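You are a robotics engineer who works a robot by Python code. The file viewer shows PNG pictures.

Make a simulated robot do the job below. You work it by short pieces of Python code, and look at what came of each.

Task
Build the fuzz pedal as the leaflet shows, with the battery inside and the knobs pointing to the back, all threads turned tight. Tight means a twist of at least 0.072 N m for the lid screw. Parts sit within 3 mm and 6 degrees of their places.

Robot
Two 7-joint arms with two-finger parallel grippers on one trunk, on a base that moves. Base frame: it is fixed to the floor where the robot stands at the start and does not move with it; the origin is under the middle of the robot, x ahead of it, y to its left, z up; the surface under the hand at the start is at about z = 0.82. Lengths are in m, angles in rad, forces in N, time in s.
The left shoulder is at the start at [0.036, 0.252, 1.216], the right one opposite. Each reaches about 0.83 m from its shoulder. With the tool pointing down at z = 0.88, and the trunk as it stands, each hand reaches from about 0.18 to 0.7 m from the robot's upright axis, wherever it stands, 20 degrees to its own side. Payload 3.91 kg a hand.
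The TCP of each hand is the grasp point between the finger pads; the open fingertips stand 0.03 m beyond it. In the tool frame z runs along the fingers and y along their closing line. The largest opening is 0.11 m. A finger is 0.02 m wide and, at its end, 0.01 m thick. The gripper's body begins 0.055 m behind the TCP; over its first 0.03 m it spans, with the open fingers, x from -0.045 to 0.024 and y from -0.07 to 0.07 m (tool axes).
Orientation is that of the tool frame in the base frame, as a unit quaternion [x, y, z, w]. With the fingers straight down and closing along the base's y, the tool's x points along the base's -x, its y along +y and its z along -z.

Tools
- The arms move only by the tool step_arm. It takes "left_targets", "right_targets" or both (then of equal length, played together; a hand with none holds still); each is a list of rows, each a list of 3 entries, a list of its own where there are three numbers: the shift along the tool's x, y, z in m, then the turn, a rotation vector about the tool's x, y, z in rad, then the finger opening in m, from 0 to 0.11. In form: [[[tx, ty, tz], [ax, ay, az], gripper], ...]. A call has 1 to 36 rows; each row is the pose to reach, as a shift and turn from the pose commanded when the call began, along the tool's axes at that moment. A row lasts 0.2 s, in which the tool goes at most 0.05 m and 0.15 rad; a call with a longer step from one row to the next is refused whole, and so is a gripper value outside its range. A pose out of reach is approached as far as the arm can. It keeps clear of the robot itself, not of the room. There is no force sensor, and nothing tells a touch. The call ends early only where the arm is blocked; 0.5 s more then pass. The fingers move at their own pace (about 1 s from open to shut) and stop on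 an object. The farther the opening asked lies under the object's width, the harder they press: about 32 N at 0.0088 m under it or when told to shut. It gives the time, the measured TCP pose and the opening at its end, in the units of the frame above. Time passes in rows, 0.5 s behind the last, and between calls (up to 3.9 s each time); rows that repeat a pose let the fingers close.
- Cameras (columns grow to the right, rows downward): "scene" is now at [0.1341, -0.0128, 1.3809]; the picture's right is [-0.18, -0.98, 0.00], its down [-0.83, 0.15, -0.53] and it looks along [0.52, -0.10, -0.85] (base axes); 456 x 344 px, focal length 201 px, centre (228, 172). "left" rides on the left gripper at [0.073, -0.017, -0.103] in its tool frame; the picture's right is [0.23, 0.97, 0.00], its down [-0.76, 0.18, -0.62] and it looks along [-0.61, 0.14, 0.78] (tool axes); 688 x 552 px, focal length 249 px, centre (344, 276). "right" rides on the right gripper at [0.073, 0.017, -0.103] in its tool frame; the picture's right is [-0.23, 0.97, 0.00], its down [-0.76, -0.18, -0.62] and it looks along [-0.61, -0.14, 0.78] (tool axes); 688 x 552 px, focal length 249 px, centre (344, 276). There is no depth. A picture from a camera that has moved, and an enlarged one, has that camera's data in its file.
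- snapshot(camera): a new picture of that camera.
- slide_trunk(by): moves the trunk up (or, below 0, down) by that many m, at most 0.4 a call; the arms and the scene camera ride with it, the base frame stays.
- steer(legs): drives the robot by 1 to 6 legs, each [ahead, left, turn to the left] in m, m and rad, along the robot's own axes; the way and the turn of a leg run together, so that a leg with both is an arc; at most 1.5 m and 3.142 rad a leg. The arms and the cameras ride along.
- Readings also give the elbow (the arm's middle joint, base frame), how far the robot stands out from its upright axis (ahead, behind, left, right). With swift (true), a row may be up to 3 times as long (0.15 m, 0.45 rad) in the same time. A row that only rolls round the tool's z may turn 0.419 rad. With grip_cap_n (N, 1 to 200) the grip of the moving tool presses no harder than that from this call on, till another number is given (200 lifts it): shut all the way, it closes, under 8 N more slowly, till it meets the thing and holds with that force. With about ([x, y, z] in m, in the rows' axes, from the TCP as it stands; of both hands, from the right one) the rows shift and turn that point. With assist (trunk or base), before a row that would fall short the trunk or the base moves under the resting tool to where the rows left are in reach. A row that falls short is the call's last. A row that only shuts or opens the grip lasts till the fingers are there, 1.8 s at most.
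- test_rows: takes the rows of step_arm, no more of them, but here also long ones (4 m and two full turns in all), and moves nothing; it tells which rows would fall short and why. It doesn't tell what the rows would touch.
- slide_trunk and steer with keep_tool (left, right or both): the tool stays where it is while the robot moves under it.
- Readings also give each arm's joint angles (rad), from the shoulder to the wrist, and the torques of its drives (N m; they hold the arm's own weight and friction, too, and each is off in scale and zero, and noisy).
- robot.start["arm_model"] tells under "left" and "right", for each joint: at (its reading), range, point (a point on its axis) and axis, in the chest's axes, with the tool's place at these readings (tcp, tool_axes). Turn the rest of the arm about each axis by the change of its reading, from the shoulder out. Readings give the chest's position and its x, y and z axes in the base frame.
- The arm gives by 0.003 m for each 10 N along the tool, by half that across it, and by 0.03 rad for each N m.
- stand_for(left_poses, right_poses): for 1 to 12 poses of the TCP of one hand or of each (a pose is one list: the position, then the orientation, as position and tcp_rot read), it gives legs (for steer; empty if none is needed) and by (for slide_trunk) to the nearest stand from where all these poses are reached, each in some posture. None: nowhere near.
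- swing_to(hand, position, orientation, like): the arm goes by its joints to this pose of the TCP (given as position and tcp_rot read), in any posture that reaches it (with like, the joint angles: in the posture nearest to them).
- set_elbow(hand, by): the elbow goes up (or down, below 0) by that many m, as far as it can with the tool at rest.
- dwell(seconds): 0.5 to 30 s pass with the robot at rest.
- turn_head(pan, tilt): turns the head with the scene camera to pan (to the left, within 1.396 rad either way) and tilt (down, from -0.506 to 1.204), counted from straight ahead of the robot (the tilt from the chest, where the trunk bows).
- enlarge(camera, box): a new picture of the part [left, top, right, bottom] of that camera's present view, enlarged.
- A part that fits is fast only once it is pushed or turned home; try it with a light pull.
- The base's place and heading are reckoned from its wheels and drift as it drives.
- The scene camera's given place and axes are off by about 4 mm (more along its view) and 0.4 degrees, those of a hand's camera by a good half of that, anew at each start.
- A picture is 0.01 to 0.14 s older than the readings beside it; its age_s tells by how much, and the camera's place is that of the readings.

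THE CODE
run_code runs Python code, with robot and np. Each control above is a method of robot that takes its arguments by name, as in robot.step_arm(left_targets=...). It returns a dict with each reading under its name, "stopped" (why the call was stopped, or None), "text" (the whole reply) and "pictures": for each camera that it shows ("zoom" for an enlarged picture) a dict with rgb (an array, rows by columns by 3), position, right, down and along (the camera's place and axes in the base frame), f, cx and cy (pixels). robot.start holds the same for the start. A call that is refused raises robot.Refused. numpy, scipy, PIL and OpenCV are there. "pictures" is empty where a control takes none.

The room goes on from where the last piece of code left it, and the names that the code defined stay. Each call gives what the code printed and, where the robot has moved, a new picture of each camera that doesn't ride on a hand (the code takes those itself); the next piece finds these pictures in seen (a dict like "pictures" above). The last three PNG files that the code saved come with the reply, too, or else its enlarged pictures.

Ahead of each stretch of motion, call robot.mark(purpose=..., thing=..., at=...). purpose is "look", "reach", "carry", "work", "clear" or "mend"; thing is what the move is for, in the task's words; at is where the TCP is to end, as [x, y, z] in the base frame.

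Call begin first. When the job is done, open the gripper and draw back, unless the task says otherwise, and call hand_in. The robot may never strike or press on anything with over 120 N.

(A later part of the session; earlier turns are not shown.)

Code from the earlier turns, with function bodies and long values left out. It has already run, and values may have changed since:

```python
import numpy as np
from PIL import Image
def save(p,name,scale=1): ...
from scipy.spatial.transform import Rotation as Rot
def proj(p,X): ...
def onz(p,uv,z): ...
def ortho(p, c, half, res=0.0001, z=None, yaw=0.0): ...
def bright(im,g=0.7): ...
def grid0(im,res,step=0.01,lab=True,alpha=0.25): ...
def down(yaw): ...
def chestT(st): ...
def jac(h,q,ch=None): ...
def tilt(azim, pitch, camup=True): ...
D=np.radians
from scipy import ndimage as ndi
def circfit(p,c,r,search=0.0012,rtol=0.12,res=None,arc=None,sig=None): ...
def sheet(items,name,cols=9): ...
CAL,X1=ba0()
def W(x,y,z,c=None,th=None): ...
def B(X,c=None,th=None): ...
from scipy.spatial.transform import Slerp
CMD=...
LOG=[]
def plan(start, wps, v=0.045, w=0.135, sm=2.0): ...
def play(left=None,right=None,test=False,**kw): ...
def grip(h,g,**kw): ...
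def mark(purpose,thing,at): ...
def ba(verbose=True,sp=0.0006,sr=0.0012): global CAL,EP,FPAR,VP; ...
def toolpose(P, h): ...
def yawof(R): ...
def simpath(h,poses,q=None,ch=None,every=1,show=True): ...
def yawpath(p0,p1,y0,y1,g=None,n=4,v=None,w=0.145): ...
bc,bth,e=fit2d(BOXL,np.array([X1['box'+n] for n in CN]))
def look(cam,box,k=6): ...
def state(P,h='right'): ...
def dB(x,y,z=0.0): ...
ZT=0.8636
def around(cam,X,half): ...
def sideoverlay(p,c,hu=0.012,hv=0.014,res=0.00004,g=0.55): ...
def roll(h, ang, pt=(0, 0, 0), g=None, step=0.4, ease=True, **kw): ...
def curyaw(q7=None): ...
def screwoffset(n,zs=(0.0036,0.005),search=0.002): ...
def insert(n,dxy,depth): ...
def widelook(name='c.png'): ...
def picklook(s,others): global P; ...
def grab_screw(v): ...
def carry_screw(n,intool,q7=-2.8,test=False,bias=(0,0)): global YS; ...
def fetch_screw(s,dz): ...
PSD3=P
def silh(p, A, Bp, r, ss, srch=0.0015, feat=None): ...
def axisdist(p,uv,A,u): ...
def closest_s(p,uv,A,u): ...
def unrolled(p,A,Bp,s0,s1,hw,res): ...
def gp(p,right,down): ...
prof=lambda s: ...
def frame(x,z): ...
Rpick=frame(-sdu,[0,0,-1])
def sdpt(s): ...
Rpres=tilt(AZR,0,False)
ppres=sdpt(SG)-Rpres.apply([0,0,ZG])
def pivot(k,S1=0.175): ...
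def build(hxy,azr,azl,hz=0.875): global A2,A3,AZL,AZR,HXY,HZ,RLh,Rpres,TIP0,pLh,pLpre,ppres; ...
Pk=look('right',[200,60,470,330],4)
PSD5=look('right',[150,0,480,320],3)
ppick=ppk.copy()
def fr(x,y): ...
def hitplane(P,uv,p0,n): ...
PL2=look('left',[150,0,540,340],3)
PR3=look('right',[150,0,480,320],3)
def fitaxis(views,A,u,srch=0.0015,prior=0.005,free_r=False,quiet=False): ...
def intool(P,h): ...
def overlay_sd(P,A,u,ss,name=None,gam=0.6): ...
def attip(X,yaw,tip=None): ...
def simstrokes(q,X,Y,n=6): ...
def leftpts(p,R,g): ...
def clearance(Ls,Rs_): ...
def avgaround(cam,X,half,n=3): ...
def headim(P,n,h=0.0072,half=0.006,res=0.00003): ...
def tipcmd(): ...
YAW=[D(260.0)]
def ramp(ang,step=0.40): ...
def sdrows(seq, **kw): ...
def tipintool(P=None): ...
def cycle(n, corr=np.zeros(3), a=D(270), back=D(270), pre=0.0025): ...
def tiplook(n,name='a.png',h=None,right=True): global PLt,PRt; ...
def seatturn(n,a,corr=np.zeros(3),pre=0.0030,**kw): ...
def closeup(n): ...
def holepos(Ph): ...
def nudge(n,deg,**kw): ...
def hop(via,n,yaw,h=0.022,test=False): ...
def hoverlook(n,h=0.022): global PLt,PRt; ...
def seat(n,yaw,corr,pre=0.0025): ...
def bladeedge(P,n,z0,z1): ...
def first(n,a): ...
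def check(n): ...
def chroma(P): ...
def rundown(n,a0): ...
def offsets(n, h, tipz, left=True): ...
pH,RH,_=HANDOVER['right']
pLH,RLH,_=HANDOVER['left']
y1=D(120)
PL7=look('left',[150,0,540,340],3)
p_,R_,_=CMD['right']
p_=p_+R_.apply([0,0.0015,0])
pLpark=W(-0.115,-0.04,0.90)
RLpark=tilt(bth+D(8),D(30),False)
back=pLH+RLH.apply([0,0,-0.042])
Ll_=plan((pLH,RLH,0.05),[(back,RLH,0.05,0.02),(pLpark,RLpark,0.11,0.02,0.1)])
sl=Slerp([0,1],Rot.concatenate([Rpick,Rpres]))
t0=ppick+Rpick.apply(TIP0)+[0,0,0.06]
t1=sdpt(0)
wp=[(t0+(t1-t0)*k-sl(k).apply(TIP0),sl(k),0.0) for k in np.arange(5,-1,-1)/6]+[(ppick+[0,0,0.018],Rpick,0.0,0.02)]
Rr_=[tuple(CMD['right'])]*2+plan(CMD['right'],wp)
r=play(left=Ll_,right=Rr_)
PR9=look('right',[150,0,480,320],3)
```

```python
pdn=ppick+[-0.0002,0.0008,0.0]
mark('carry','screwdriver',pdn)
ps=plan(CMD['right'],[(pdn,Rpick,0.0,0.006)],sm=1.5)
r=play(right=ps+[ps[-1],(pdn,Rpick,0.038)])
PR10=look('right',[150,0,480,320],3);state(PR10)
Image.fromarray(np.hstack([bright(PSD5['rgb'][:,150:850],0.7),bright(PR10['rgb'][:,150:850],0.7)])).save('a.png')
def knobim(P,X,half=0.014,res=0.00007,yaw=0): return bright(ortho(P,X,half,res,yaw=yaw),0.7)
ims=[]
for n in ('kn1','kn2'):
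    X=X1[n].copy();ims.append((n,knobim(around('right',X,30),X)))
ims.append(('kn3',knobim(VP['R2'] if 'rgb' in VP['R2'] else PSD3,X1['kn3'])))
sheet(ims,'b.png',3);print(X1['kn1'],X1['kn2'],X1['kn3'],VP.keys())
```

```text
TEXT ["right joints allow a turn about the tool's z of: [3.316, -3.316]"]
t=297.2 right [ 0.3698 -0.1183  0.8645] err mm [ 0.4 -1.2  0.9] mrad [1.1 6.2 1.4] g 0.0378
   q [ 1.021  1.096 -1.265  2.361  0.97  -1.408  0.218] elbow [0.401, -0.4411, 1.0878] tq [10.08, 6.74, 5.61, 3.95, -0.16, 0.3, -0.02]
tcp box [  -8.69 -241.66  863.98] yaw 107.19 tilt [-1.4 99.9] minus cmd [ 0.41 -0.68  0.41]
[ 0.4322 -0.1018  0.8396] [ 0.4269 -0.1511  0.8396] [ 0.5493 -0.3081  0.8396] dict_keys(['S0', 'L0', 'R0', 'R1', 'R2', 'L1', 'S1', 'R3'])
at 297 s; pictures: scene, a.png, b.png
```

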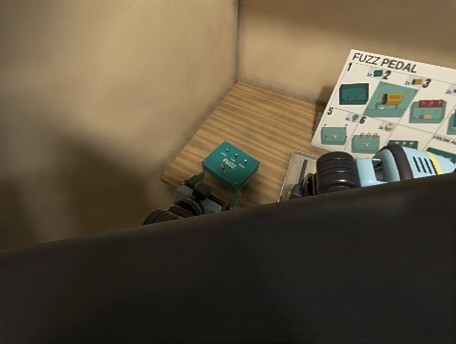

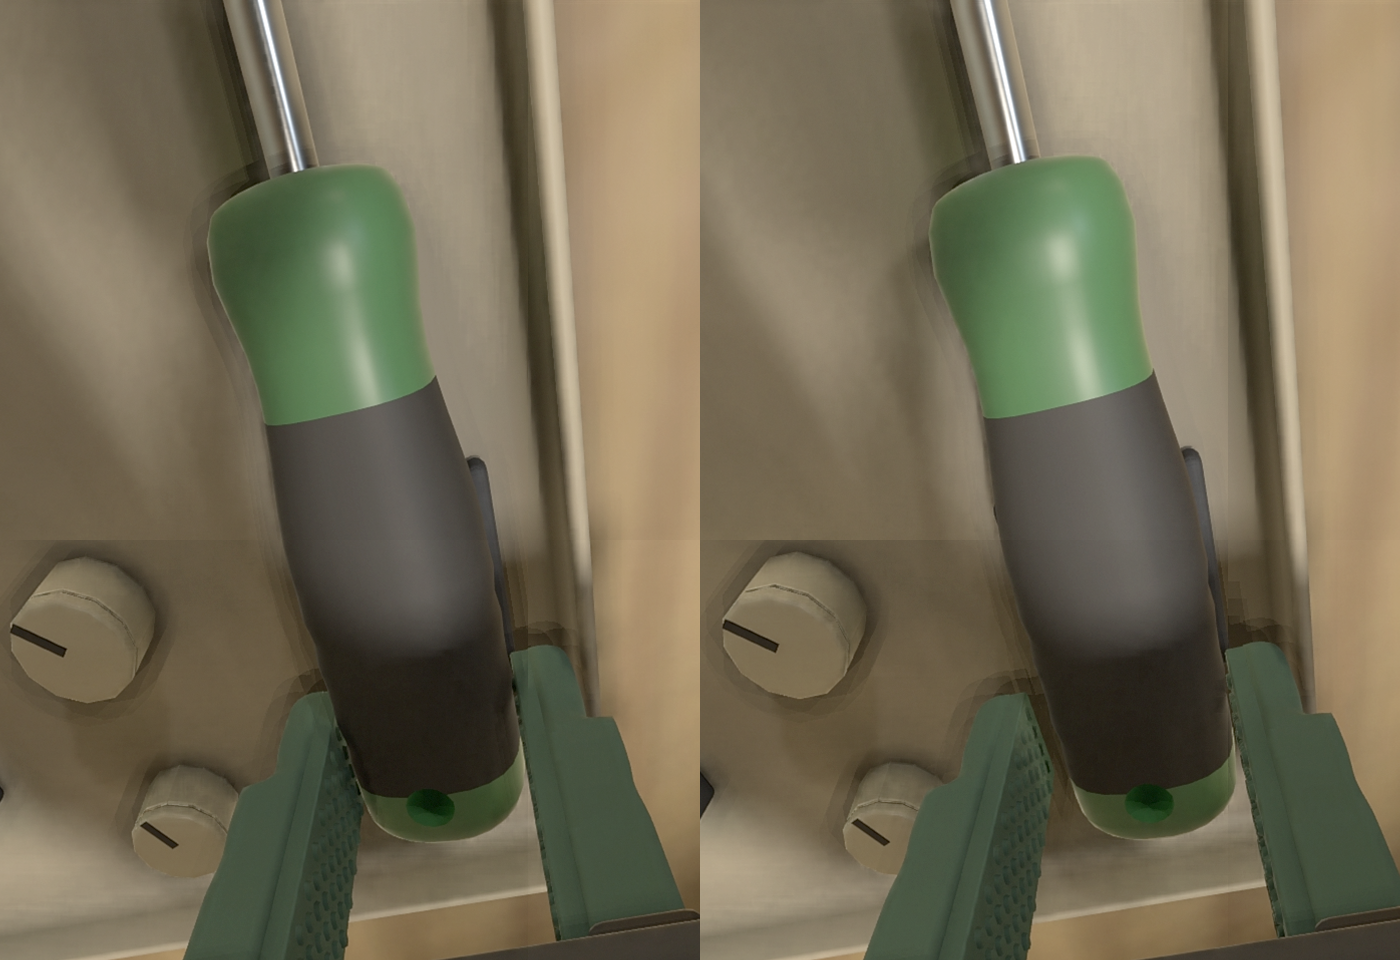

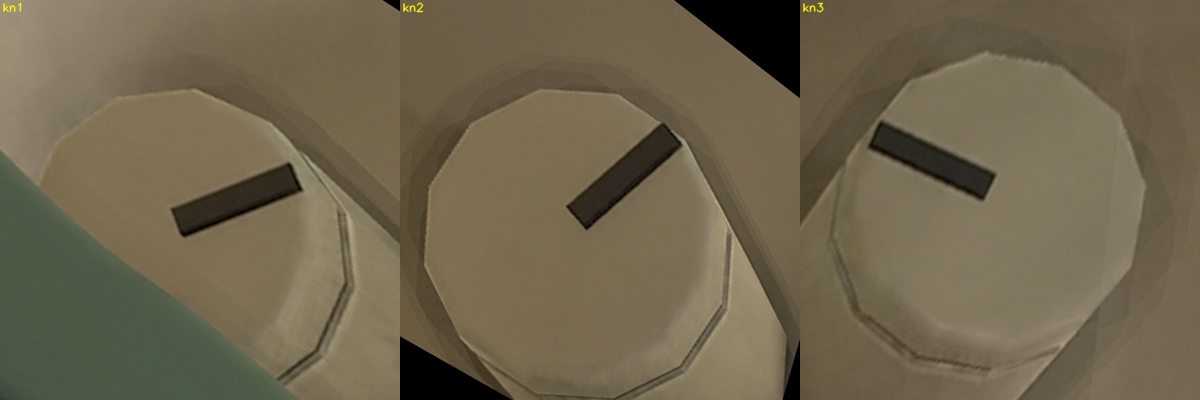

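```python
KP={'kn1':-69.1,'kn2':-48.9,'kn3':65.5}
KY={'kn3':65.5+15,'kn2':-48.9+105,'kn1':-69.1+105}
n='kn3';hk=np.r_[X1[n][:2],0.882]
p_=CMD['right'][0]
ps=plan(CMD['right'],[(p_+[0,0,0.022],Rpick,0.038,0.012),(p_+[0,0,0.045],Rpick,0.038,0.025),(hk+[0,0,0.025],down(D(KY[n])),0.030),(hk,down(D(KY[n])),0.030,0.018)])
simpath('right',ps,every=4)
mark('reach','knob',hk)
r=play(right=ps)
def knoblook(n,name='a.png'):
    global Pk
    Pk=avgaround('right',X1[n],62,1);state(Pk)
    im=grid0(bright(ortho(Pk,X1[n],0.04,0.0001,yaw=0),0.7),0.0001,0.005,alpha=0.12);Image.fromarray(im).save(name)
knoblook(n)
```

```text
[ 1.03  1.1  -1.26  2.37  0.97 -1.42  0.23] elb [ 0.4   -0.441  1.089] gap 0.757 err 0.0
[ 1.09  1.27 -1.18  2.38  1.16 -1.41  0.1 ] elb [ 0.39  -0.478  1.136] gap 0.795 err 0.0
[ 1.09  1.51 -1.14  2.    1.39 -1.27 -0.39] elb [ 0.353 -0.524  1.191] gap 0.845 err 0.0
[ 1.07  1.49 -1.17  1.88  1.39 -1.22 -0.47] elb [ 0.356 -0.521  1.184] gap 0.842 err 0.0
TEXT ["right joints allow a turn about the tool's z of: [3.491, -2.443]"]
t=300.1 right [ 0.5494 -0.3076  0.8836] err mm [0.1 0.5 1.6] mrad [-2.6  3.1  4.5] g 0.0296
   q [ 1.018  1.484 -1.112  1.876  1.381 -1.227 -0.475] elbow [0.3566, -0.5196, 1.1864] tq [9.83, 11.5, 7.3, 0.69, -0.14, 0.03, 0.03]
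tcp box [ 223.98 -360.81  883.46] yaw 100.29 tilt [-2.8 -1.9] minus cmd [-0.14  0.11  1.46]
at 300 s; pictures: scene, a.png
```

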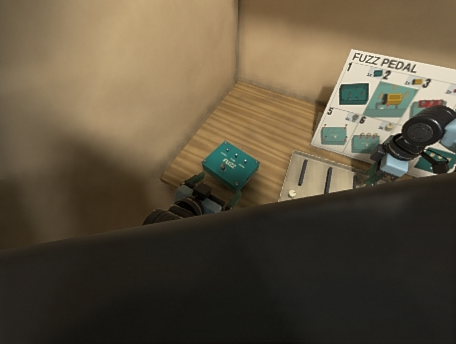

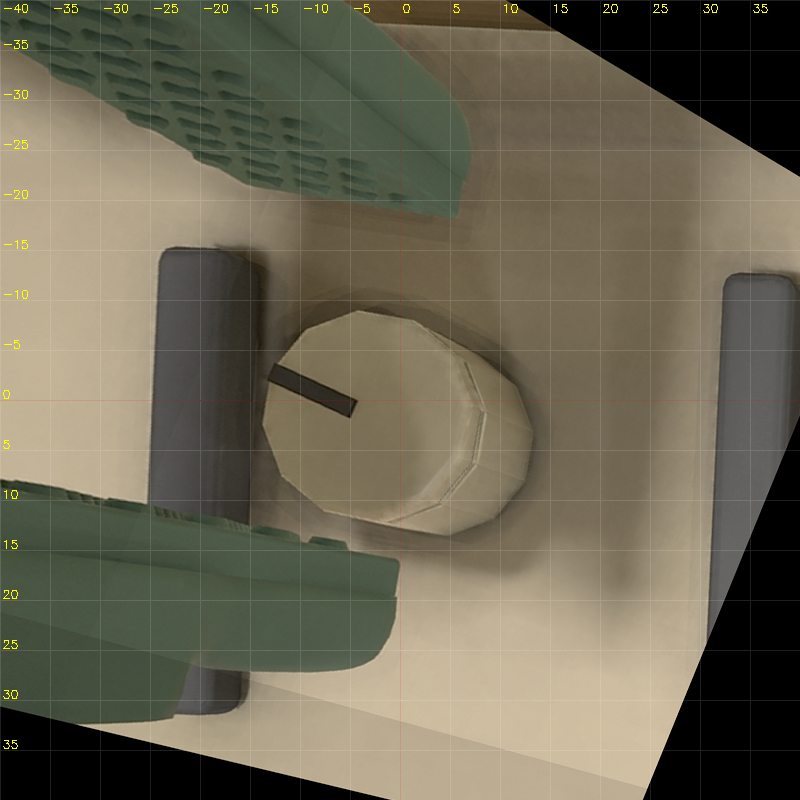

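```python
def grabknob(dxy,yaw):
    p_=CMD['right'][0]+[dxy[0],dxy[1],0];R_=down(D(yaw));pg=np.r_[p_[:2],0.8552]
    mark('reach','knob',pg)
    ps=plan(CMD['right'],[(np.r_[p_[:2],0.873],R_,0.030,0.008),(pg,R_,0.030,0.009)],sm=1.0)
    return play(right=ps+[ps[-1],(pg,R_,0.0)])
def inhand(name='a.png',zt=0.0165):
    global Pi,Qi
    Pi=look('right',[285,135,405,265]);Qi=intool(Pi,'right');F=np.diag([1,-1,-1.])
    for k in ('position','right','down','along'):Qi[k]=F@Qi[k]
    im=grid0(bright(ortho(Qi,[0,0,-zt],0.02,0.00005,yaw=0),0.7),0.00005,0.001,alpha=0.08);Image.fromarray(im).save(name)
r=grabknob((-0.0014,0.0032),81)
inhand();state(Pi)
```

```text
TEXT ["right joints allow a turn about the tool's z of: [3.491, -2.443]"]
t=301.8 right [ 0.5484 -0.3061  0.855 ] err mm [ 0.5 -1.2 -0.2] mrad [-2.6  3.   4.2] g 0.0198
   q [ 0.981  1.442 -1.134  1.838  1.342 -1.176 -0.476] elbow [0.3617, -0.5141, 1.1693] tq [8.91, 11.92, 6.96, 0.4, -0.06, 0.16, -0.05]
tcp box [ 222.82 -358.98  854.9 ] yaw 100.66 tilt [-2.1 -1.5] minus cmd [ 0.78 -0.99 -0.3 ]
at 302 s; pictures: scene, a.png
```

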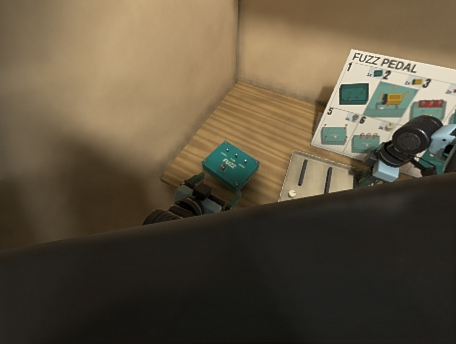

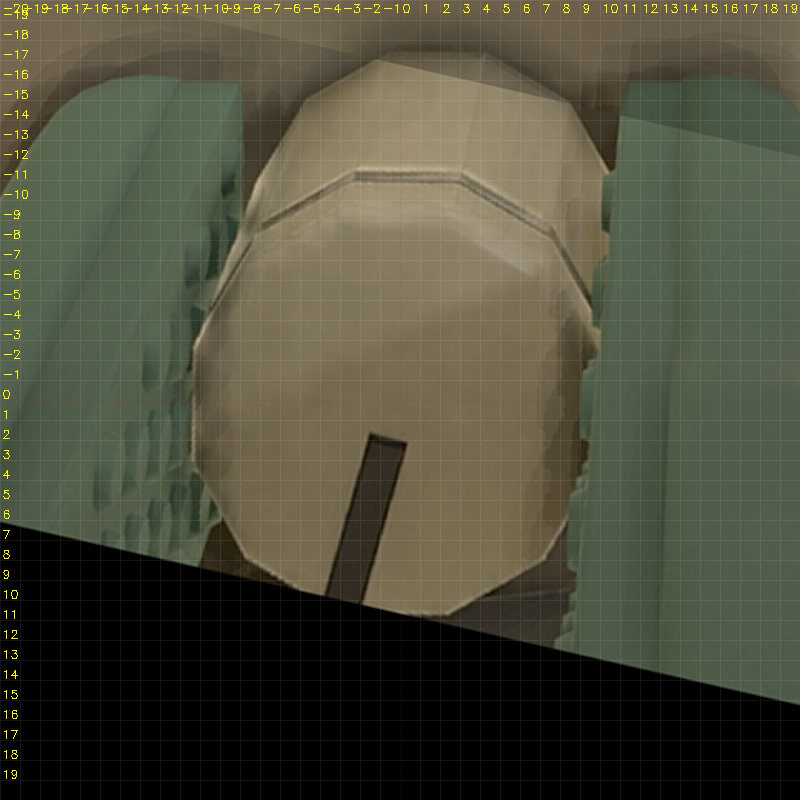

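```python
shaft={k:W(0.028,y,ZT) for k,y in (('R',-0.036),('M',0),('L',0.036))}
KB=np.array([-0.0003,-0.0008,0])
def carryknob(k,yaw,kn=(0.0001,0,0.032)):
    global KN
    KN=np.array(kn);R_=down(D(yaw));hv=shaft[k]+KB+[0,0,0.0145+0.004]-R_.apply(KN);p_=CMD['right'][0]
    y0=D(yawof(CMD['right'][1]));up_=np.r_[p_[:2],0.905];ab=hv+[0,0,0.016]
    ps=plan(CMD['right'],[(p_+[0,0,0.02],None,0.0,0.014),(up_,None,0.0,0.03)]+yawpath(up_,ab,y0,D(yaw),0.0,3,None,0.14)+[(hv,R_,0.0,0.012)])
    simpath('right',ps,every=6);mark('carry','knob',hv)
    return play(right=ps+[ps[-1]])
def shaftlook(k):
    global PLk,PRk
    PLk=around('left',shaft[k]+[0,0,0.016],30)
    a=sideoverlay(PLk,shaft[k]+[0,0,0.018],0.018,0.02,0.00005)
    PRk=around('right',W(0.015,0,ZT),120) if False else look('right',[190,60,500,300],4)
    Image.fromarray(a).save('a.png');save(dict(rgb=bright(PRk['rgb'],0.7)),'b.png')
r=carryknob('R',-4.3)
shaftlook('R')
```

```text
[ 0.98  1.45 -1.13  1.85  1.35 -1.18 -0.47] elb [ 0.359 -0.516  1.172] gap 0.837 err 0.0
[ 1.12  1.24 -1.05  2.    1.28 -1.49  0.29] elb [ 0.398 -0.469  1.136] gap 0.786 err 0.0
[ 1.26  0.64 -1.07  1.83  1.13 -1.78  1.4 ] elb [ 0.447 -0.292  1.065] gap 0.604 err 0.0
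[ 1.27  0.48 -1.09  1.7   1.06 -1.79  1.63] elb [ 0.442 -0.24   1.053] gap 0.552 err 0.0
TEXT ["right joints allow a turn about the tool's z of: [1.571, -4.712]"]
t=305.5 right [0.4724 0.0614 0.9146] err mm [-0.7 -1.5  0.5] mrad [0.1 2.  3. ] g 0.0198
   q [ 1.312  0.499 -1.154  1.696  1.105 -1.742  1.648] elbow [0.4484, -0.2455, 1.0646] tq [18.13, 0.88, 6.84, 3.0, -0.09, 0.18, -0.07]
at 306 s; pictures: scene, a.png, b.png
```

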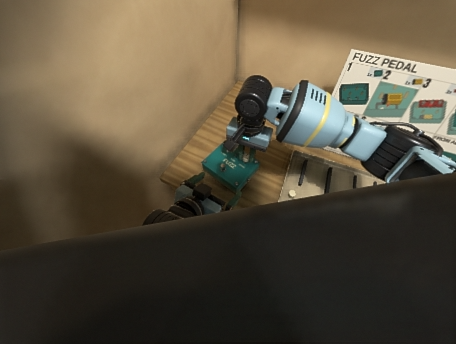

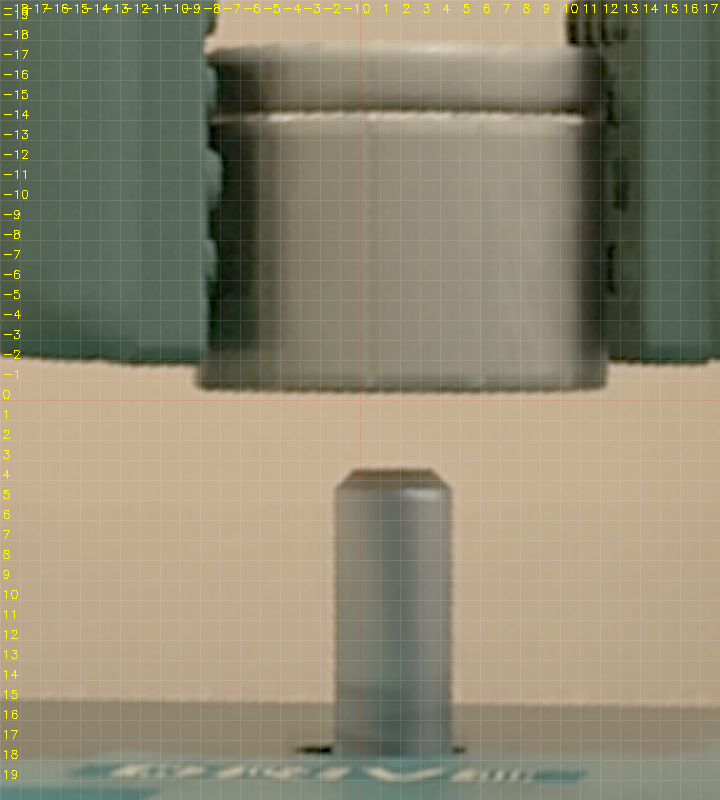

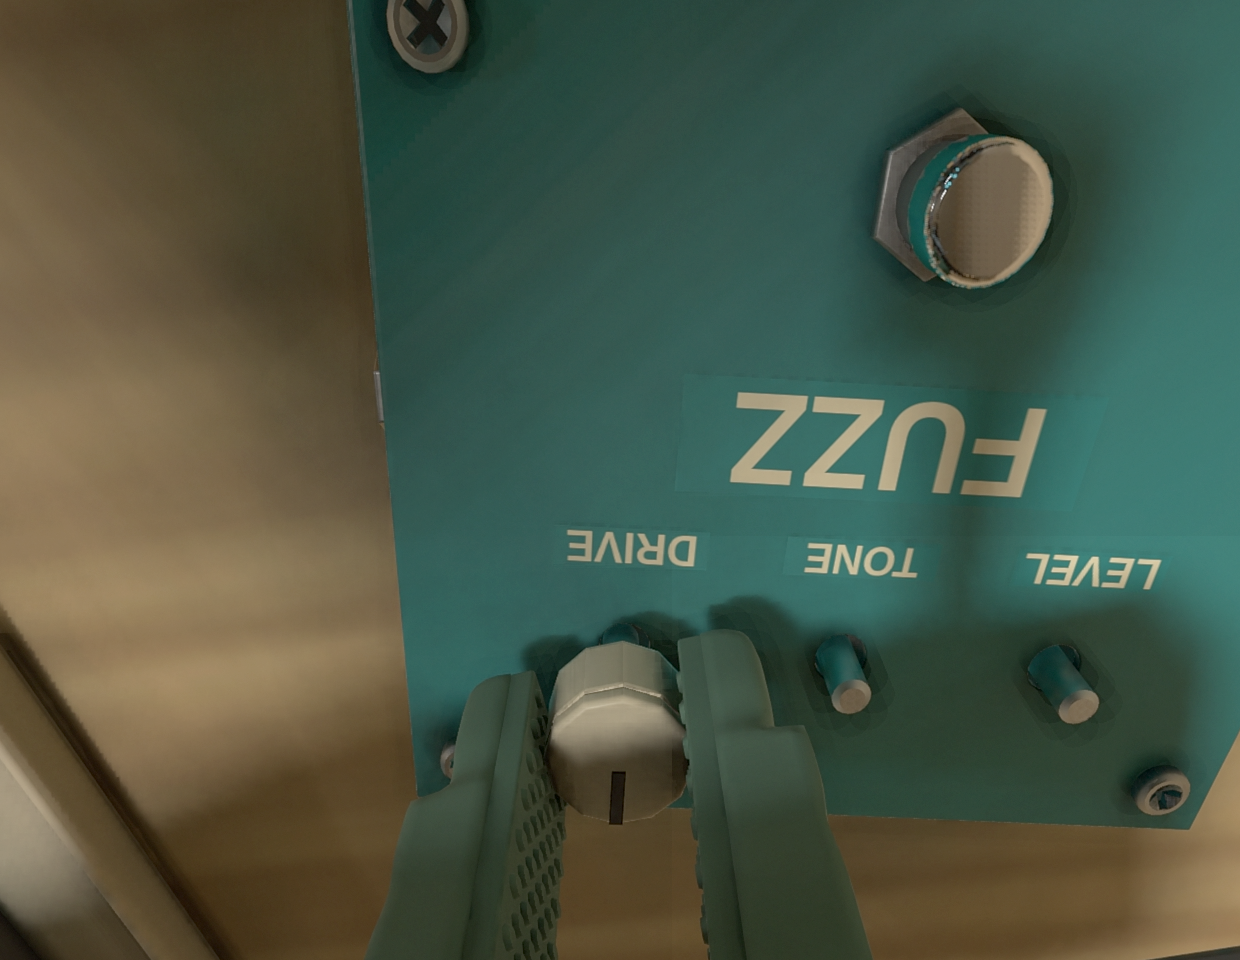

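```python
def pointer(P,X):
    # direction of the dark bar on a knob's top; X: about the top's centre
    res=0.00004;im=ortho(P,X,0.012,res,yaw=0).astype(float).mean(-1);n=im.shape[0];yy,xx=np.mgrid[:n,:n]
    m=np.hypot(xx-n/2,yy-n/2)<0.0115/res;top=np.median(im[np.hypot(xx-n/2,yy-n/2)<0.006/res]);dark=np.percentile(im[np.hypot(xx-n/2,yy-n/2)<0.006/res],3)
    lab,k=ndi.label((im<(top+dark)/2)&(np.hypot(xx-n/2,yy-n/2)<0.0085/res));c=lab[np.hypot(xx-n/2,yy-n/2)<0.005/res];c=np.bincount(c[c>0]).argmax()
    pts=np.c_[-yy[lab==c],-xx[lab==c]].astype(float);mu=pts.mean(0);d=np.linalg.svd(pts-mu,full_matrices=False)[2][0]
    if d@(mu+n/2)<0:d=-d
    return np.degrees(np.arctan2(d[1],d[0]))
def boxfit(P,names):
    M={'R':((0.028,-0.036),0.014,0.00205),'M':((0.028,0),0.014,0.00205),'L':((0.028,0.036),0.014,0.00205),'RF':((-0.05,-0.0625),0.0041,0.00275),'LB':((0.05,0.0625),0.0041,0.00275),'RB':((0.05,-0.0625),0.0041,0.00275),'LF':((-0.05,0.0625),0.0041,0.00275)}
    out={};items=[]
    for n in names:
        (x,y),z,r_=M[n];X,rr,v=circfit(P,W(x,y,ZT+z)+[0,-0.001,0],r_,search=0.002,rtol=0.06);out[n]=(B(X)[:2]-[x,y])*1000;items.append(('%s %.2f'%(n,rr*2000),v))
    sheet(items,'c.png');print({k:v.round(2).tolist() for k,v in out.items()});return out
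def knobpose(P,hb):
    tp_,tR_=toolpose(P,'right');X=onz(P,proj(P,tp_+tR_.apply(KN)),ZT+hb);print('knob bottom z over lid by this picture',round((tp_+tR_.apply(KN))[2]-ZT,4))
    return X,pointer(P,tp_+tR_.apply(KN-[0,0,0.0165]))
o=boxfit(PRk,['M','L','RF','LB'])
X,az=knobpose(PRk,0.0181);print('knob in box',(B(X)[:2]-[0.028,-0.036])*1000,'pointer - bth',az-np.degrees(bth))
print('box turn deg',np.degrees(np.arctan2(*(np.array([125,100])+(o['LB']-o['RF'])[::-1]))-np.arctan2(125,100)))
```

```text
{'M': [0.4, -1.35], 'L': [0.55, -1.18], 'RF': [0.16, -2.86], 'LB': [0.7, -1.09]}
knob bottom z over lid by this picture 0.0187
knob in box [ 0.1167 -1.9704] pointer - bth -0.4315536655614167
box turn deg 0.24212246370413323
at 306 s; pictures: c.png
```

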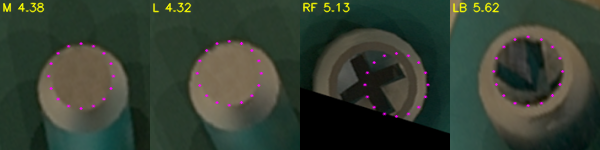

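```python
def sidelook(k,name='a.png'):
    global PLk
    PLk=around('left',shaft[k]+[0,0,0.014],30)
    a=sideoverlay(PLk,shaft[k]+[0,0,0.015],0.016,0.018,0.00006)
    if name:Image.fromarray(a).save(name)
    return a
def lower(dz,dxy=(0,0),v=0.003,hold=1):
    p_=CMD['right'][0]+dB(*dxy)*[1,1,0] if np.ndim(dB(*dxy)) and len(dB(*dxy))==3 else CMD['right'][0]+np.r_[dB(*dxy)[:2],0]
    wp=[(p_-[0,0,min(dz,0.002)],None,0.0,v),(p_-[0,0,dz],None,0.0,v)];ps=plan(CMD['right'],wp,sm=0.5)
    mark('work','knob',ps[-1][0]);return play(right=ps+[ps[-1]]*hold)
ZH0=CMD['right'][0][2]
r=lower(0.012,(0.0002,0.0004),hold=0)
a=sidelook('R')
```

```text
TEXT ["right joints allow a turn about the tool's z of: [1.571, -4.712]"]
t=306.8 right [0.4722 0.0623 0.9026] err mm [-1.2 -0.9  0.5] mrad [2.1 1.9 5. ] g 0.0198
   q [ 1.297  0.497 -1.162  1.681  1.087 -1.719  1.635] elbow [0.4453, -0.2421, 1.0632] tq [17.5, 0.92, 6.49, 3.19, -0.1, 0.21, -0.05]
at 307 s; pictures: scene, a.png
```

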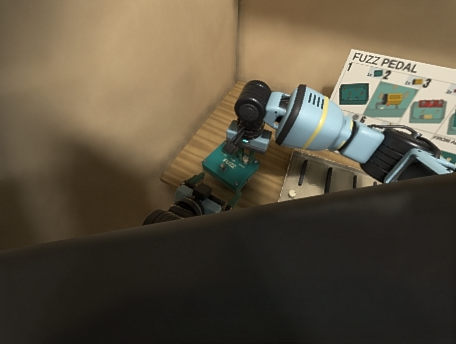

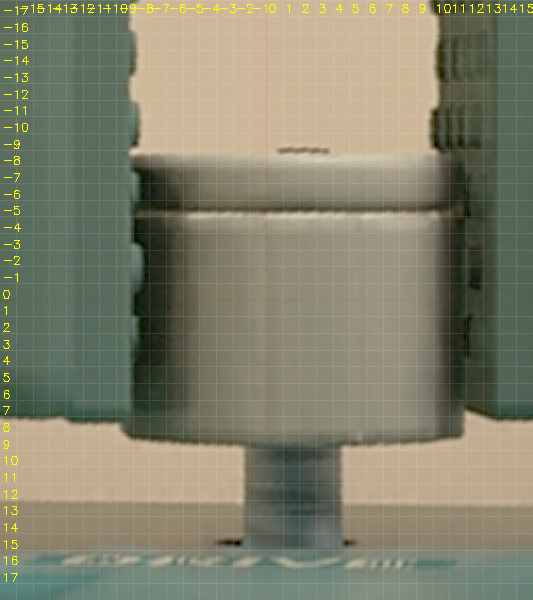

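```python
TQ0=np.array(r['right_joint torques'])
def fz(r,tq0):
    q=np.array(r['right_joint angles']);J=jac('right',q,chestT(r))[3];d=np.array(r['right_joint torques'])-tq0
    w=1/np.array([0.5,0.5,0.5,0.4,0.15,0.15,0.05]);F=np.linalg.lstsq(np.r_[(J.T*w[:,None]),np.diag([0.2,0.2,0.0,3,3,3])],np.r_[d*w,np.zeros(6)],rcond=None)[0];return F[:3].round(1)
r=lower(0.0095,v=0.0025);print('force on knob',fz(r,TQ0))
IM=[sidelook('R')]
```

```text
TEXT ["right joints allow a turn about the tool's z of: [1.571, -4.712]"]
t=308.1 right [0.4724 0.0627 0.8967] err mm [-1.  -0.5  4.1] mrad [0.2 4.  5. ] g 0.0198
   q [ 1.288  0.494 -1.166  1.667  1.079 -1.709  1.627] elbow [0.4451, -0.2401, 1.0593] tq [15.19, 1.38, 4.93, 1.6, -0.49, 0.68, 0.01]
force on knob [ 2.3  2.1 -7.6]
at 308 s; pictures: scene, a.png
```

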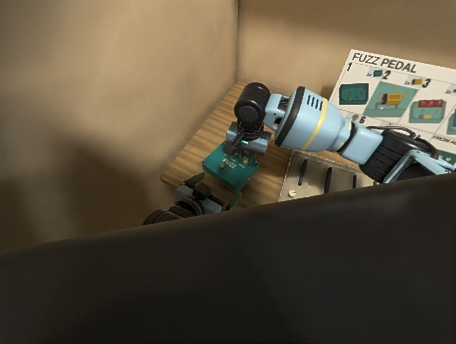

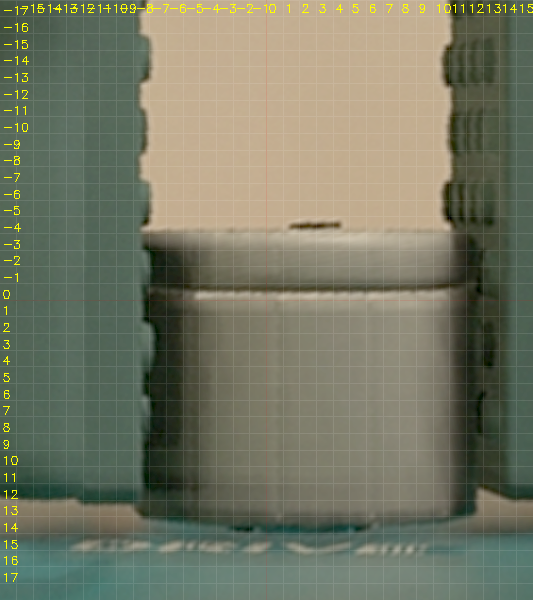

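```python
r=lower(0.005,v=0.0025);print('force on knob',fz(r,TQ0))
IM.append(sidelook('R',None));Image.fromarray(np.hstack(IM)).save('a.png')
inhand('b.png')
```

```text
TEXT ["right joints allow a turn about the tool's z of: [1.571, -4.712]"]
t=309.0 right [0.4723 0.0627 0.8967] err mm [-1.1 -0.5  9.1] mrad [ 2.  -0.1  5. ] g 0.0198
   q [ 1.286  0.494 -1.164  1.667  1.075 -1.707  1.627] elbow [0.4451, -0.2401, 1.0593] tq [10.2, 0.81, 1.41, -0.22, -0.25, 0.85, 0.01]
force on knob [  1.8   4.2 -19.3]
at 309 s; pictures: scene, a.png, b.png
```

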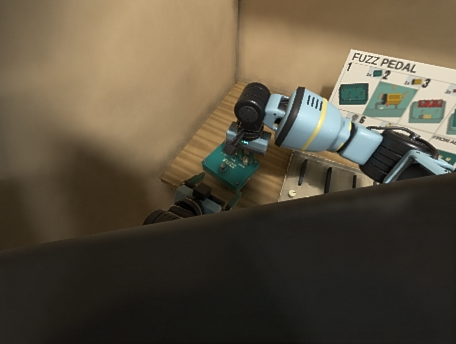

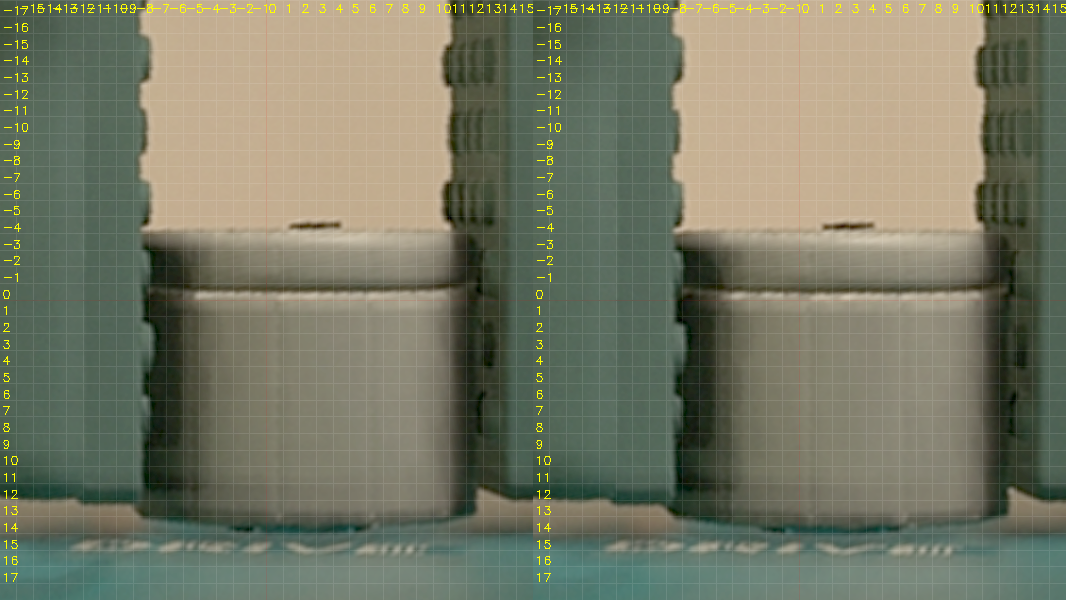

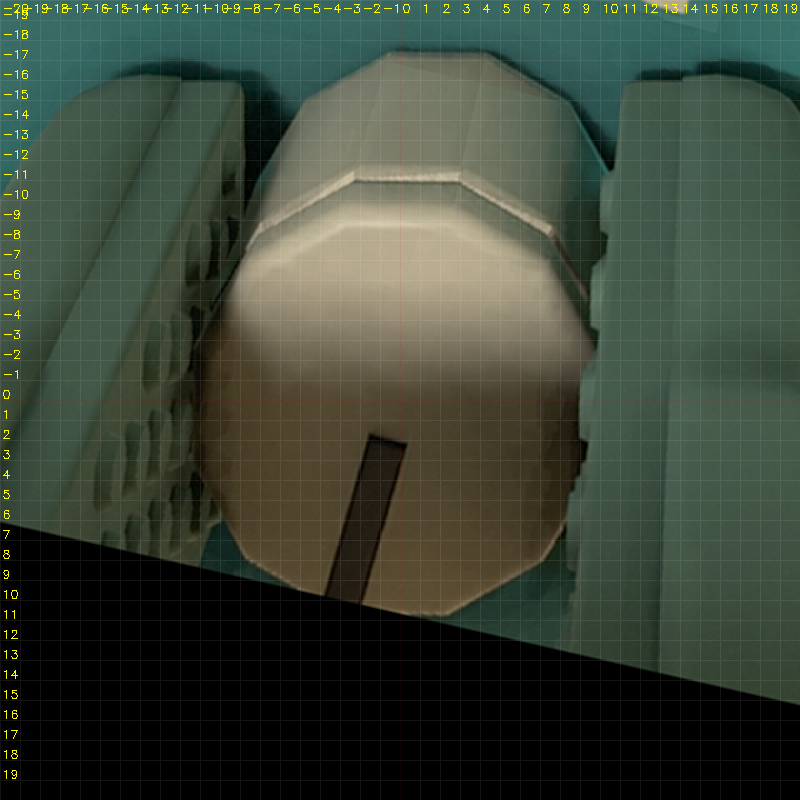

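```python
p_,R_,_=CMD['right'];pu=p_+[0,0,0.0103]
mark('work','knob',pu)
r=play(right=plan(CMD['right'],[(pu,R_,0.0,0.004)],sm=1.0));print('force on knob',fz(r,TQ0))
IM.append(sidelook('R',None));Image.fromarray(np.hstack(IM[-2:])).save('a.png')
```

```text
TEXT ["right joints allow a turn about the tool's z of: [1.571, -4.712]"]
t=310.1 right [0.473  0.0625 0.8969] err mm [-0.4 -0.7 -1. ] mrad [0.2 6.  5. ] g 0.0198
   q [ 1.29   0.492 -1.162  1.67   1.08  -1.716  1.63 ] elbow [0.4451, -0.2401, 1.0593] tq [19.86, 0.95, 7.88, 2.74, -0.4, 0.32, -0.08]
force on knob [2.7 1.3 3.2]
at 310 s; pictures: scene, a.png
```

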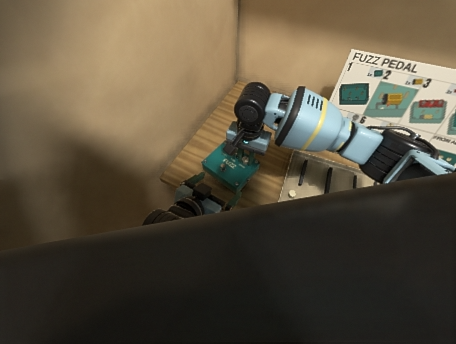

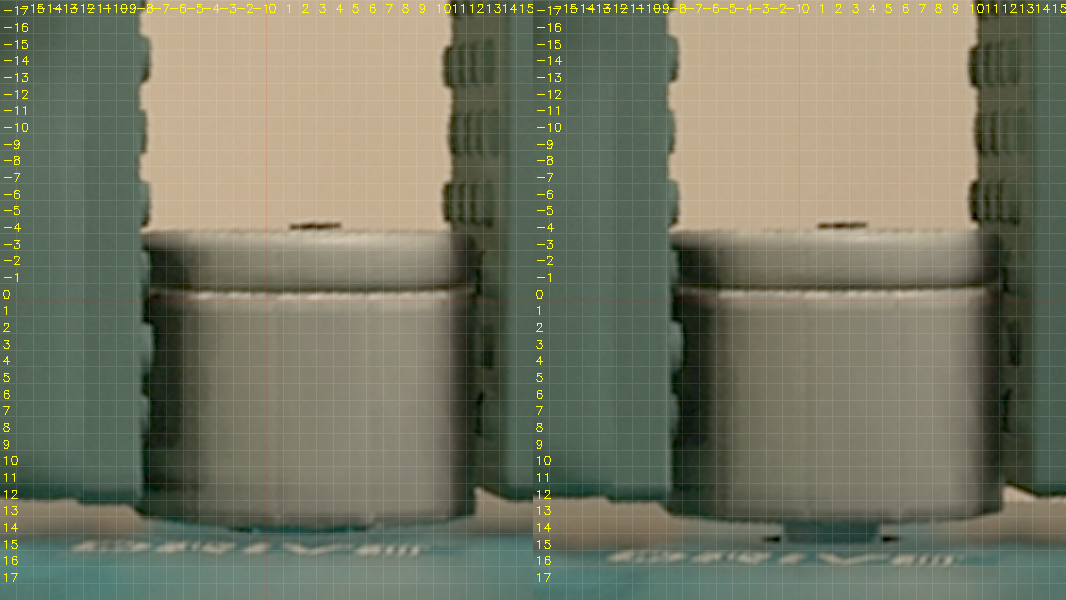

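```python
PLall=look('left',[200,150,420,270])
ims=[]
for k in 'LMR':
    ims.append(sideoverlay(PLall,shaft[k]+[0,0,0.008],0.012,0.012,0.00005))
Image.fromarray(np.hstack(ims)).save('a.png')
save(dict(rgb=bright(PLall['rgb'][::-1,::-1],0.6)),'b.png')
print([(l['time_s'],l['left_position'],l['left_tcp_rot'],l['chest position']) for l in LOG[-6:]])
```

```text
[(301.8, [0.3374, 0.1086, 0.8987], [0.087, 0.861, -0.051, 0.499], [0.0083, -0.0499, 1.2211]), (305.5, [0.3375, 0.1085, 0.8988], [0.087, 0.861, -0.051, 0.499], [0.0085, -0.0498, 1.2207]), (306.8, [0.3374, 0.1086, 0.8986], [0.088, 0.861, -0.052, 0.499], [0.0084, -0.0498, 1.2207]), (308.1, [0.3353, 0.1075, 0.9005], [0.088, 0.86, -0.052, 0.499], [0.0058, -0.0513, 1.222]), (309.0, [0.3349, 0.1074, 0.9005], [0.088, 0.86, -0.052, 0.499], [0.0053, -0.0516, 1.222]), (310.1, [0.3385, 0.108, 0.9], [0.088, 0.86, -0.052, 0.499], [0.0077, -0.0501, 1.2221])]
at 310 s; pictures: a.png, b.png
```

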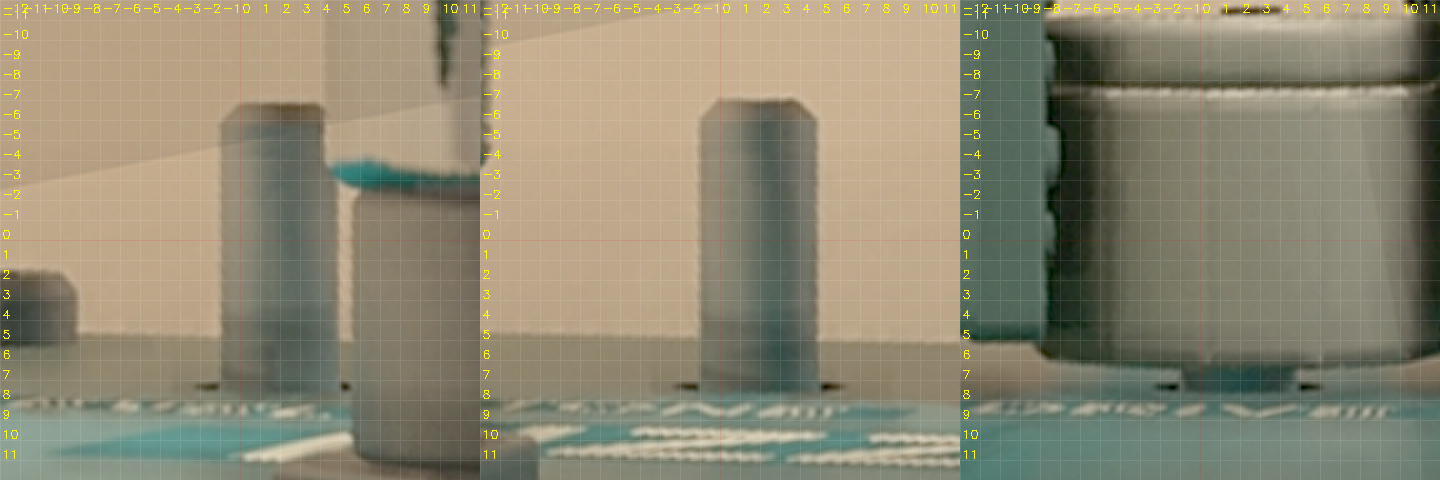

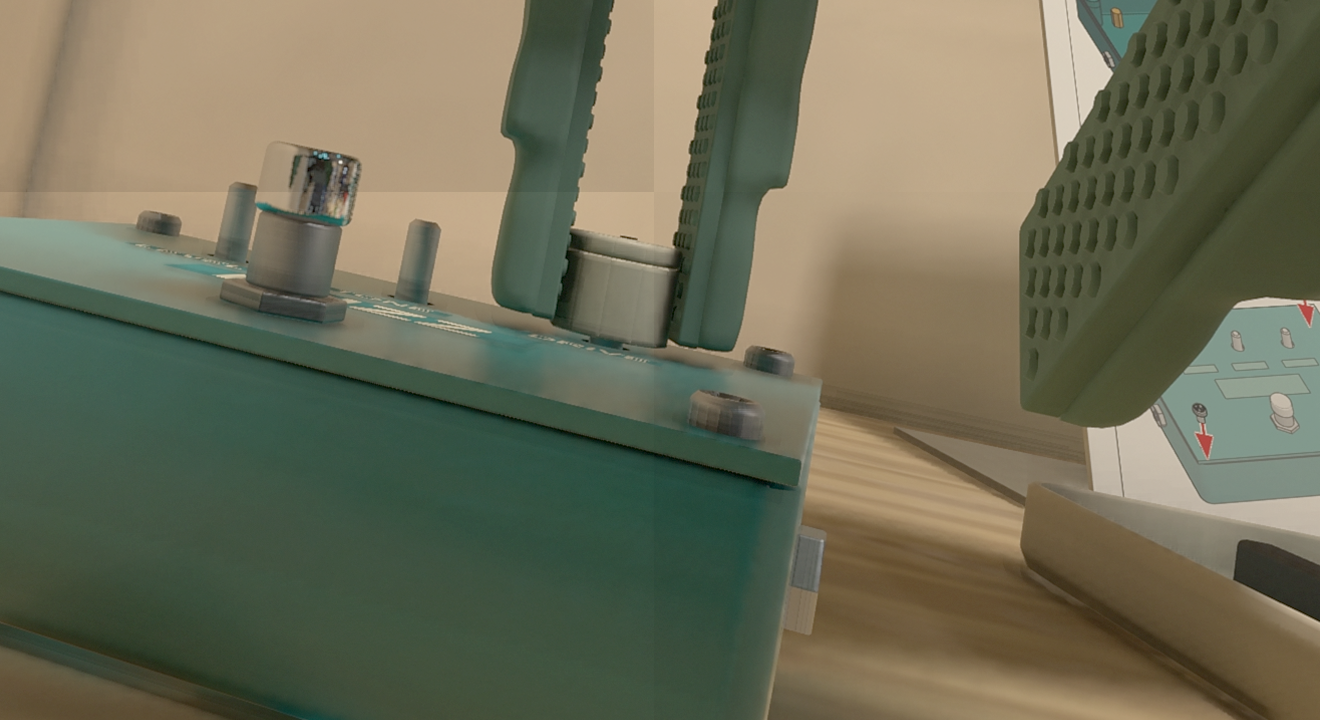

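```python
p_,R_,_=CMD['right'];pu=p_+[0,0,0.0015]
mark('work','knob',pu)
r=play(right=[(pu,R_,0.0)]*2);print('force on knob',fz(r,TQ0))
PLall2=look('left',[200,150,420,270])
def three(P): return np.hstack([sideoverlay(P,shaft[k]+[0,0,0.008],0.012,0.012,0.00005) for k in 'LMR'])
Image.fromarray(np.vstack([three(PLall),three(PLall2)])).save('a.png')
Image.fromarray(np.dstack([bright(PLall['rgb'],0.6)[::-1,::-1,1],bright(PLall2['rgb'],0.6)[::-1,::-1,1],bright(PLall2['rgb'],0.6)[::-1,::-1,1]])).save('b.png')
```

```text
TEXT ["right joints allow a turn about the tool's z of: [1.571, -4.712]"]
t=310.6 right [0.4738 0.0632 0.8982] err mm [ 0.4 -0.  -1.2] mrad [-1.9  2.1  5. ] g 0.0198
   q [ 1.29   0.494 -1.162  1.674  1.079 -1.714  1.632] elbow [0.4451, -0.2401, 1.0593] tq [20.41, 0.89, 8.13, 3.84, -0.2, -0.08, -0.06]
force on knob [ 0.4 -0.7  6.5]
at 311 s; pictures: scene, a.png, b.png
```

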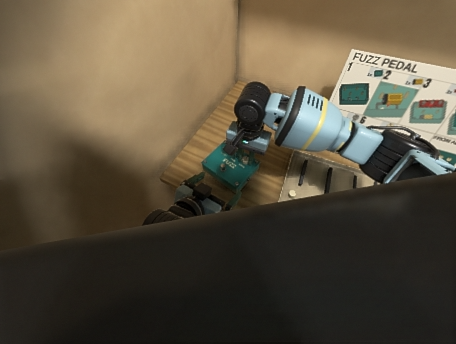

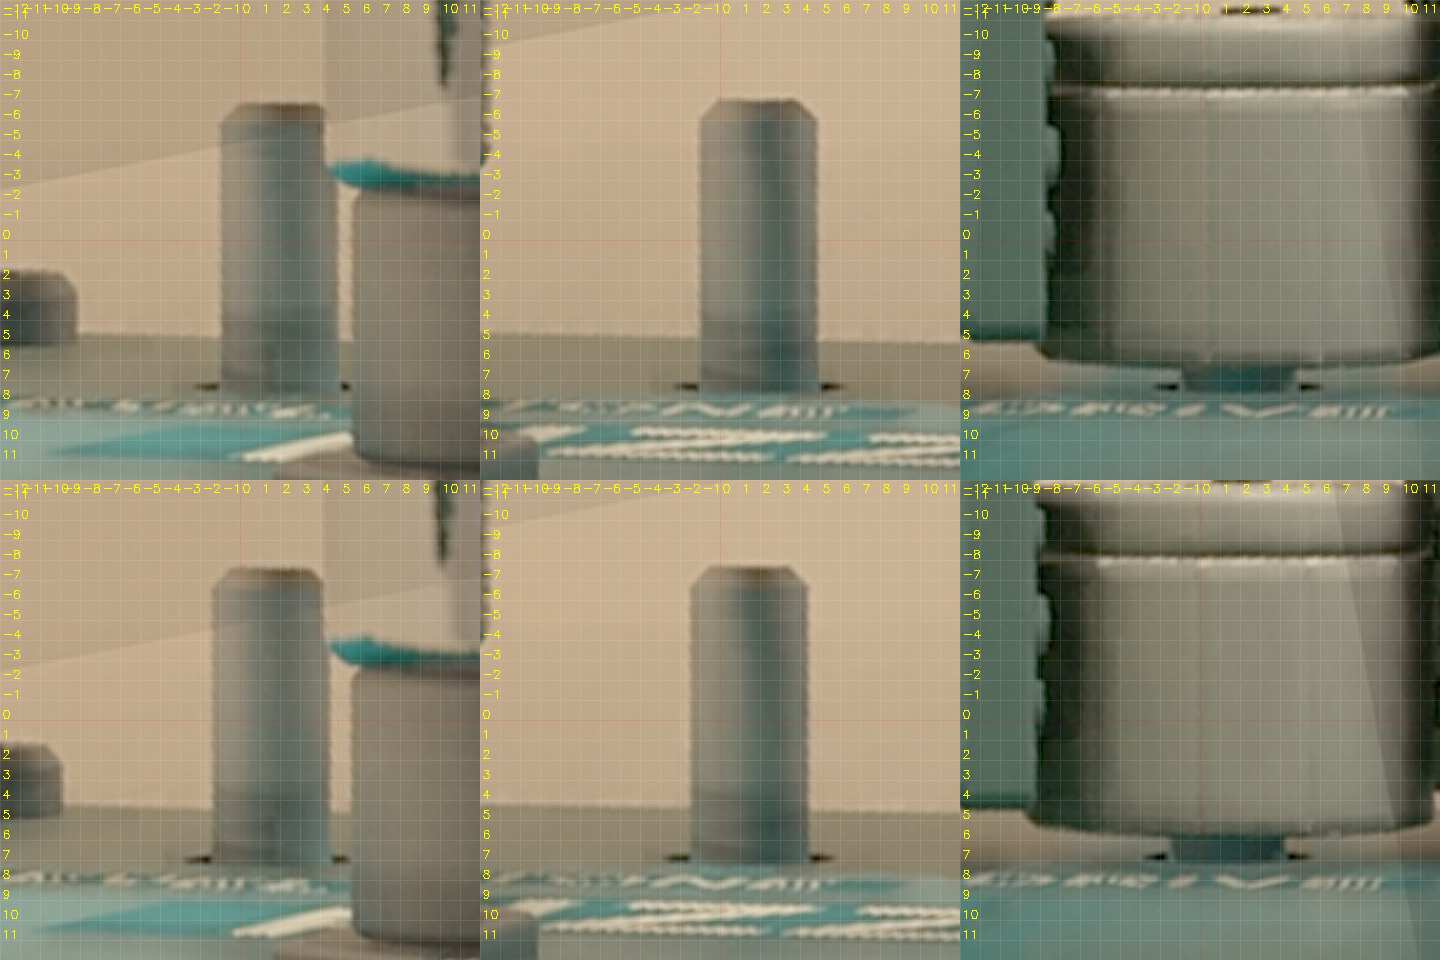

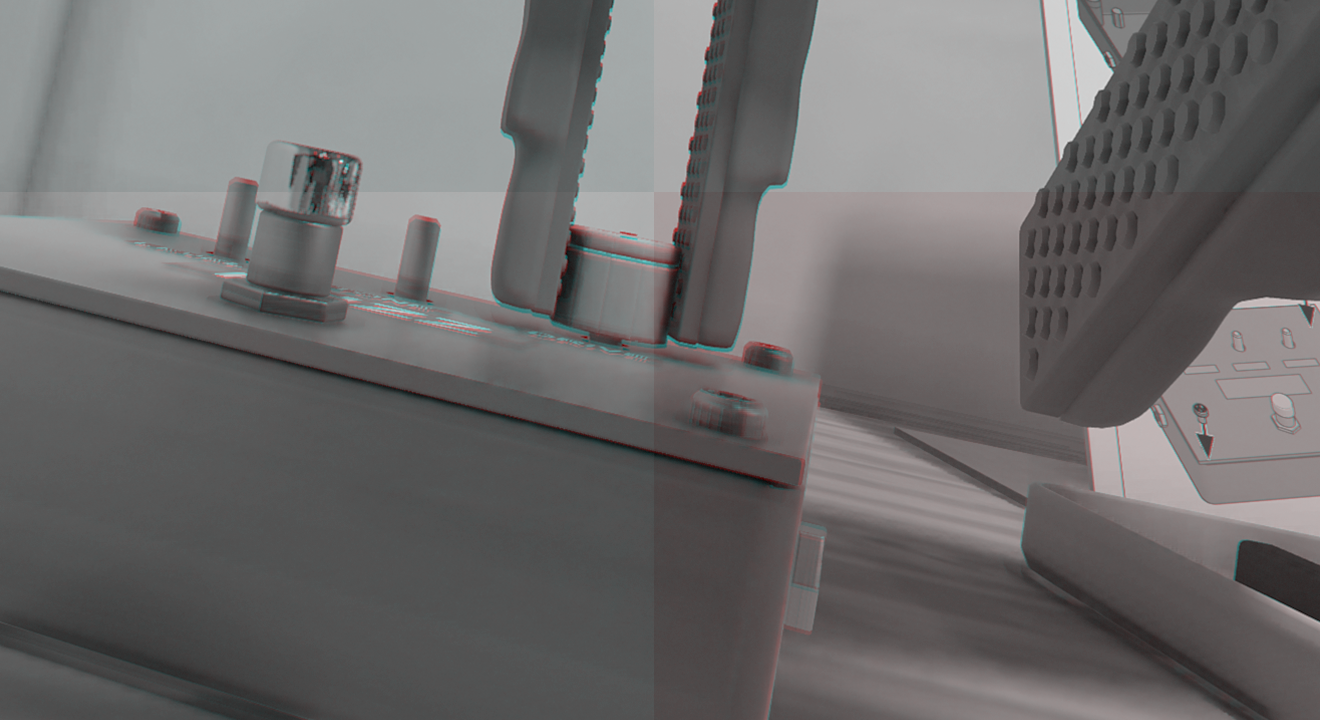

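```python
p_,R_,_=CMD['right'];pd=np.r_[p_[:2],0.8885];pn=np.r_[p_[:2],0.8958]
mark('work','knob',pd)
ps=plan(CMD['right'],[(pd,R_,0.0,0.004)],sm=0.5);ps+=[ps[-1]]
r=play(right=ps);print('force on knob',fz(r,TQ0))
PLall3=look('left',[200,150,420,270])
mark('clear','knob',pn)
r=play(right=plan(CMD['right'],[(pn,R_,0.0,0.004)],sm=0.01)+[(pn,R_,0.027)])
PLall4=look('left',[200,150,420,270])
Image.fromarray(np.vstack([three(PLall3),three(PLall4)])).save('a.png')
```

```text
TEXT ["right joints allow a turn about the tool's z of: [1.571, -4.712]"]
t=311.7 right [0.4737 0.0619 0.8975] err mm [ 0.3 -1.3  9. ] mrad [ 4.  -0.2  5. ] g 0.0198
   q [ 1.285  0.494 -1.161  1.667  1.073 -1.707  1.623] elbow [0.4436, -0.2454, 1.0572] tq [10.95, 2.26, 2.41, 0.92, 0.01, 0.46, -0.02]
force on knob [  0.5  -0.1 -15. ]
TEXT ["right joints allow a turn about the tool's z of: [1.571, -4.712]"]
t=312.6 right [0.474  0.0607 0.8968] err mm [ 0.6 -2.5  1. ] mrad [0. 0. 3.] g 0.027
   q [ 1.283  0.496 -1.159  1.676  1.072 -1.712  1.628] elbow [0.4467, -0.2441, 1.0582] tq [17.3, 1.24, 6.84, 2.96, -0.04, 0.19, -0.03]
at 313 s; pictures: scene, a.png
```

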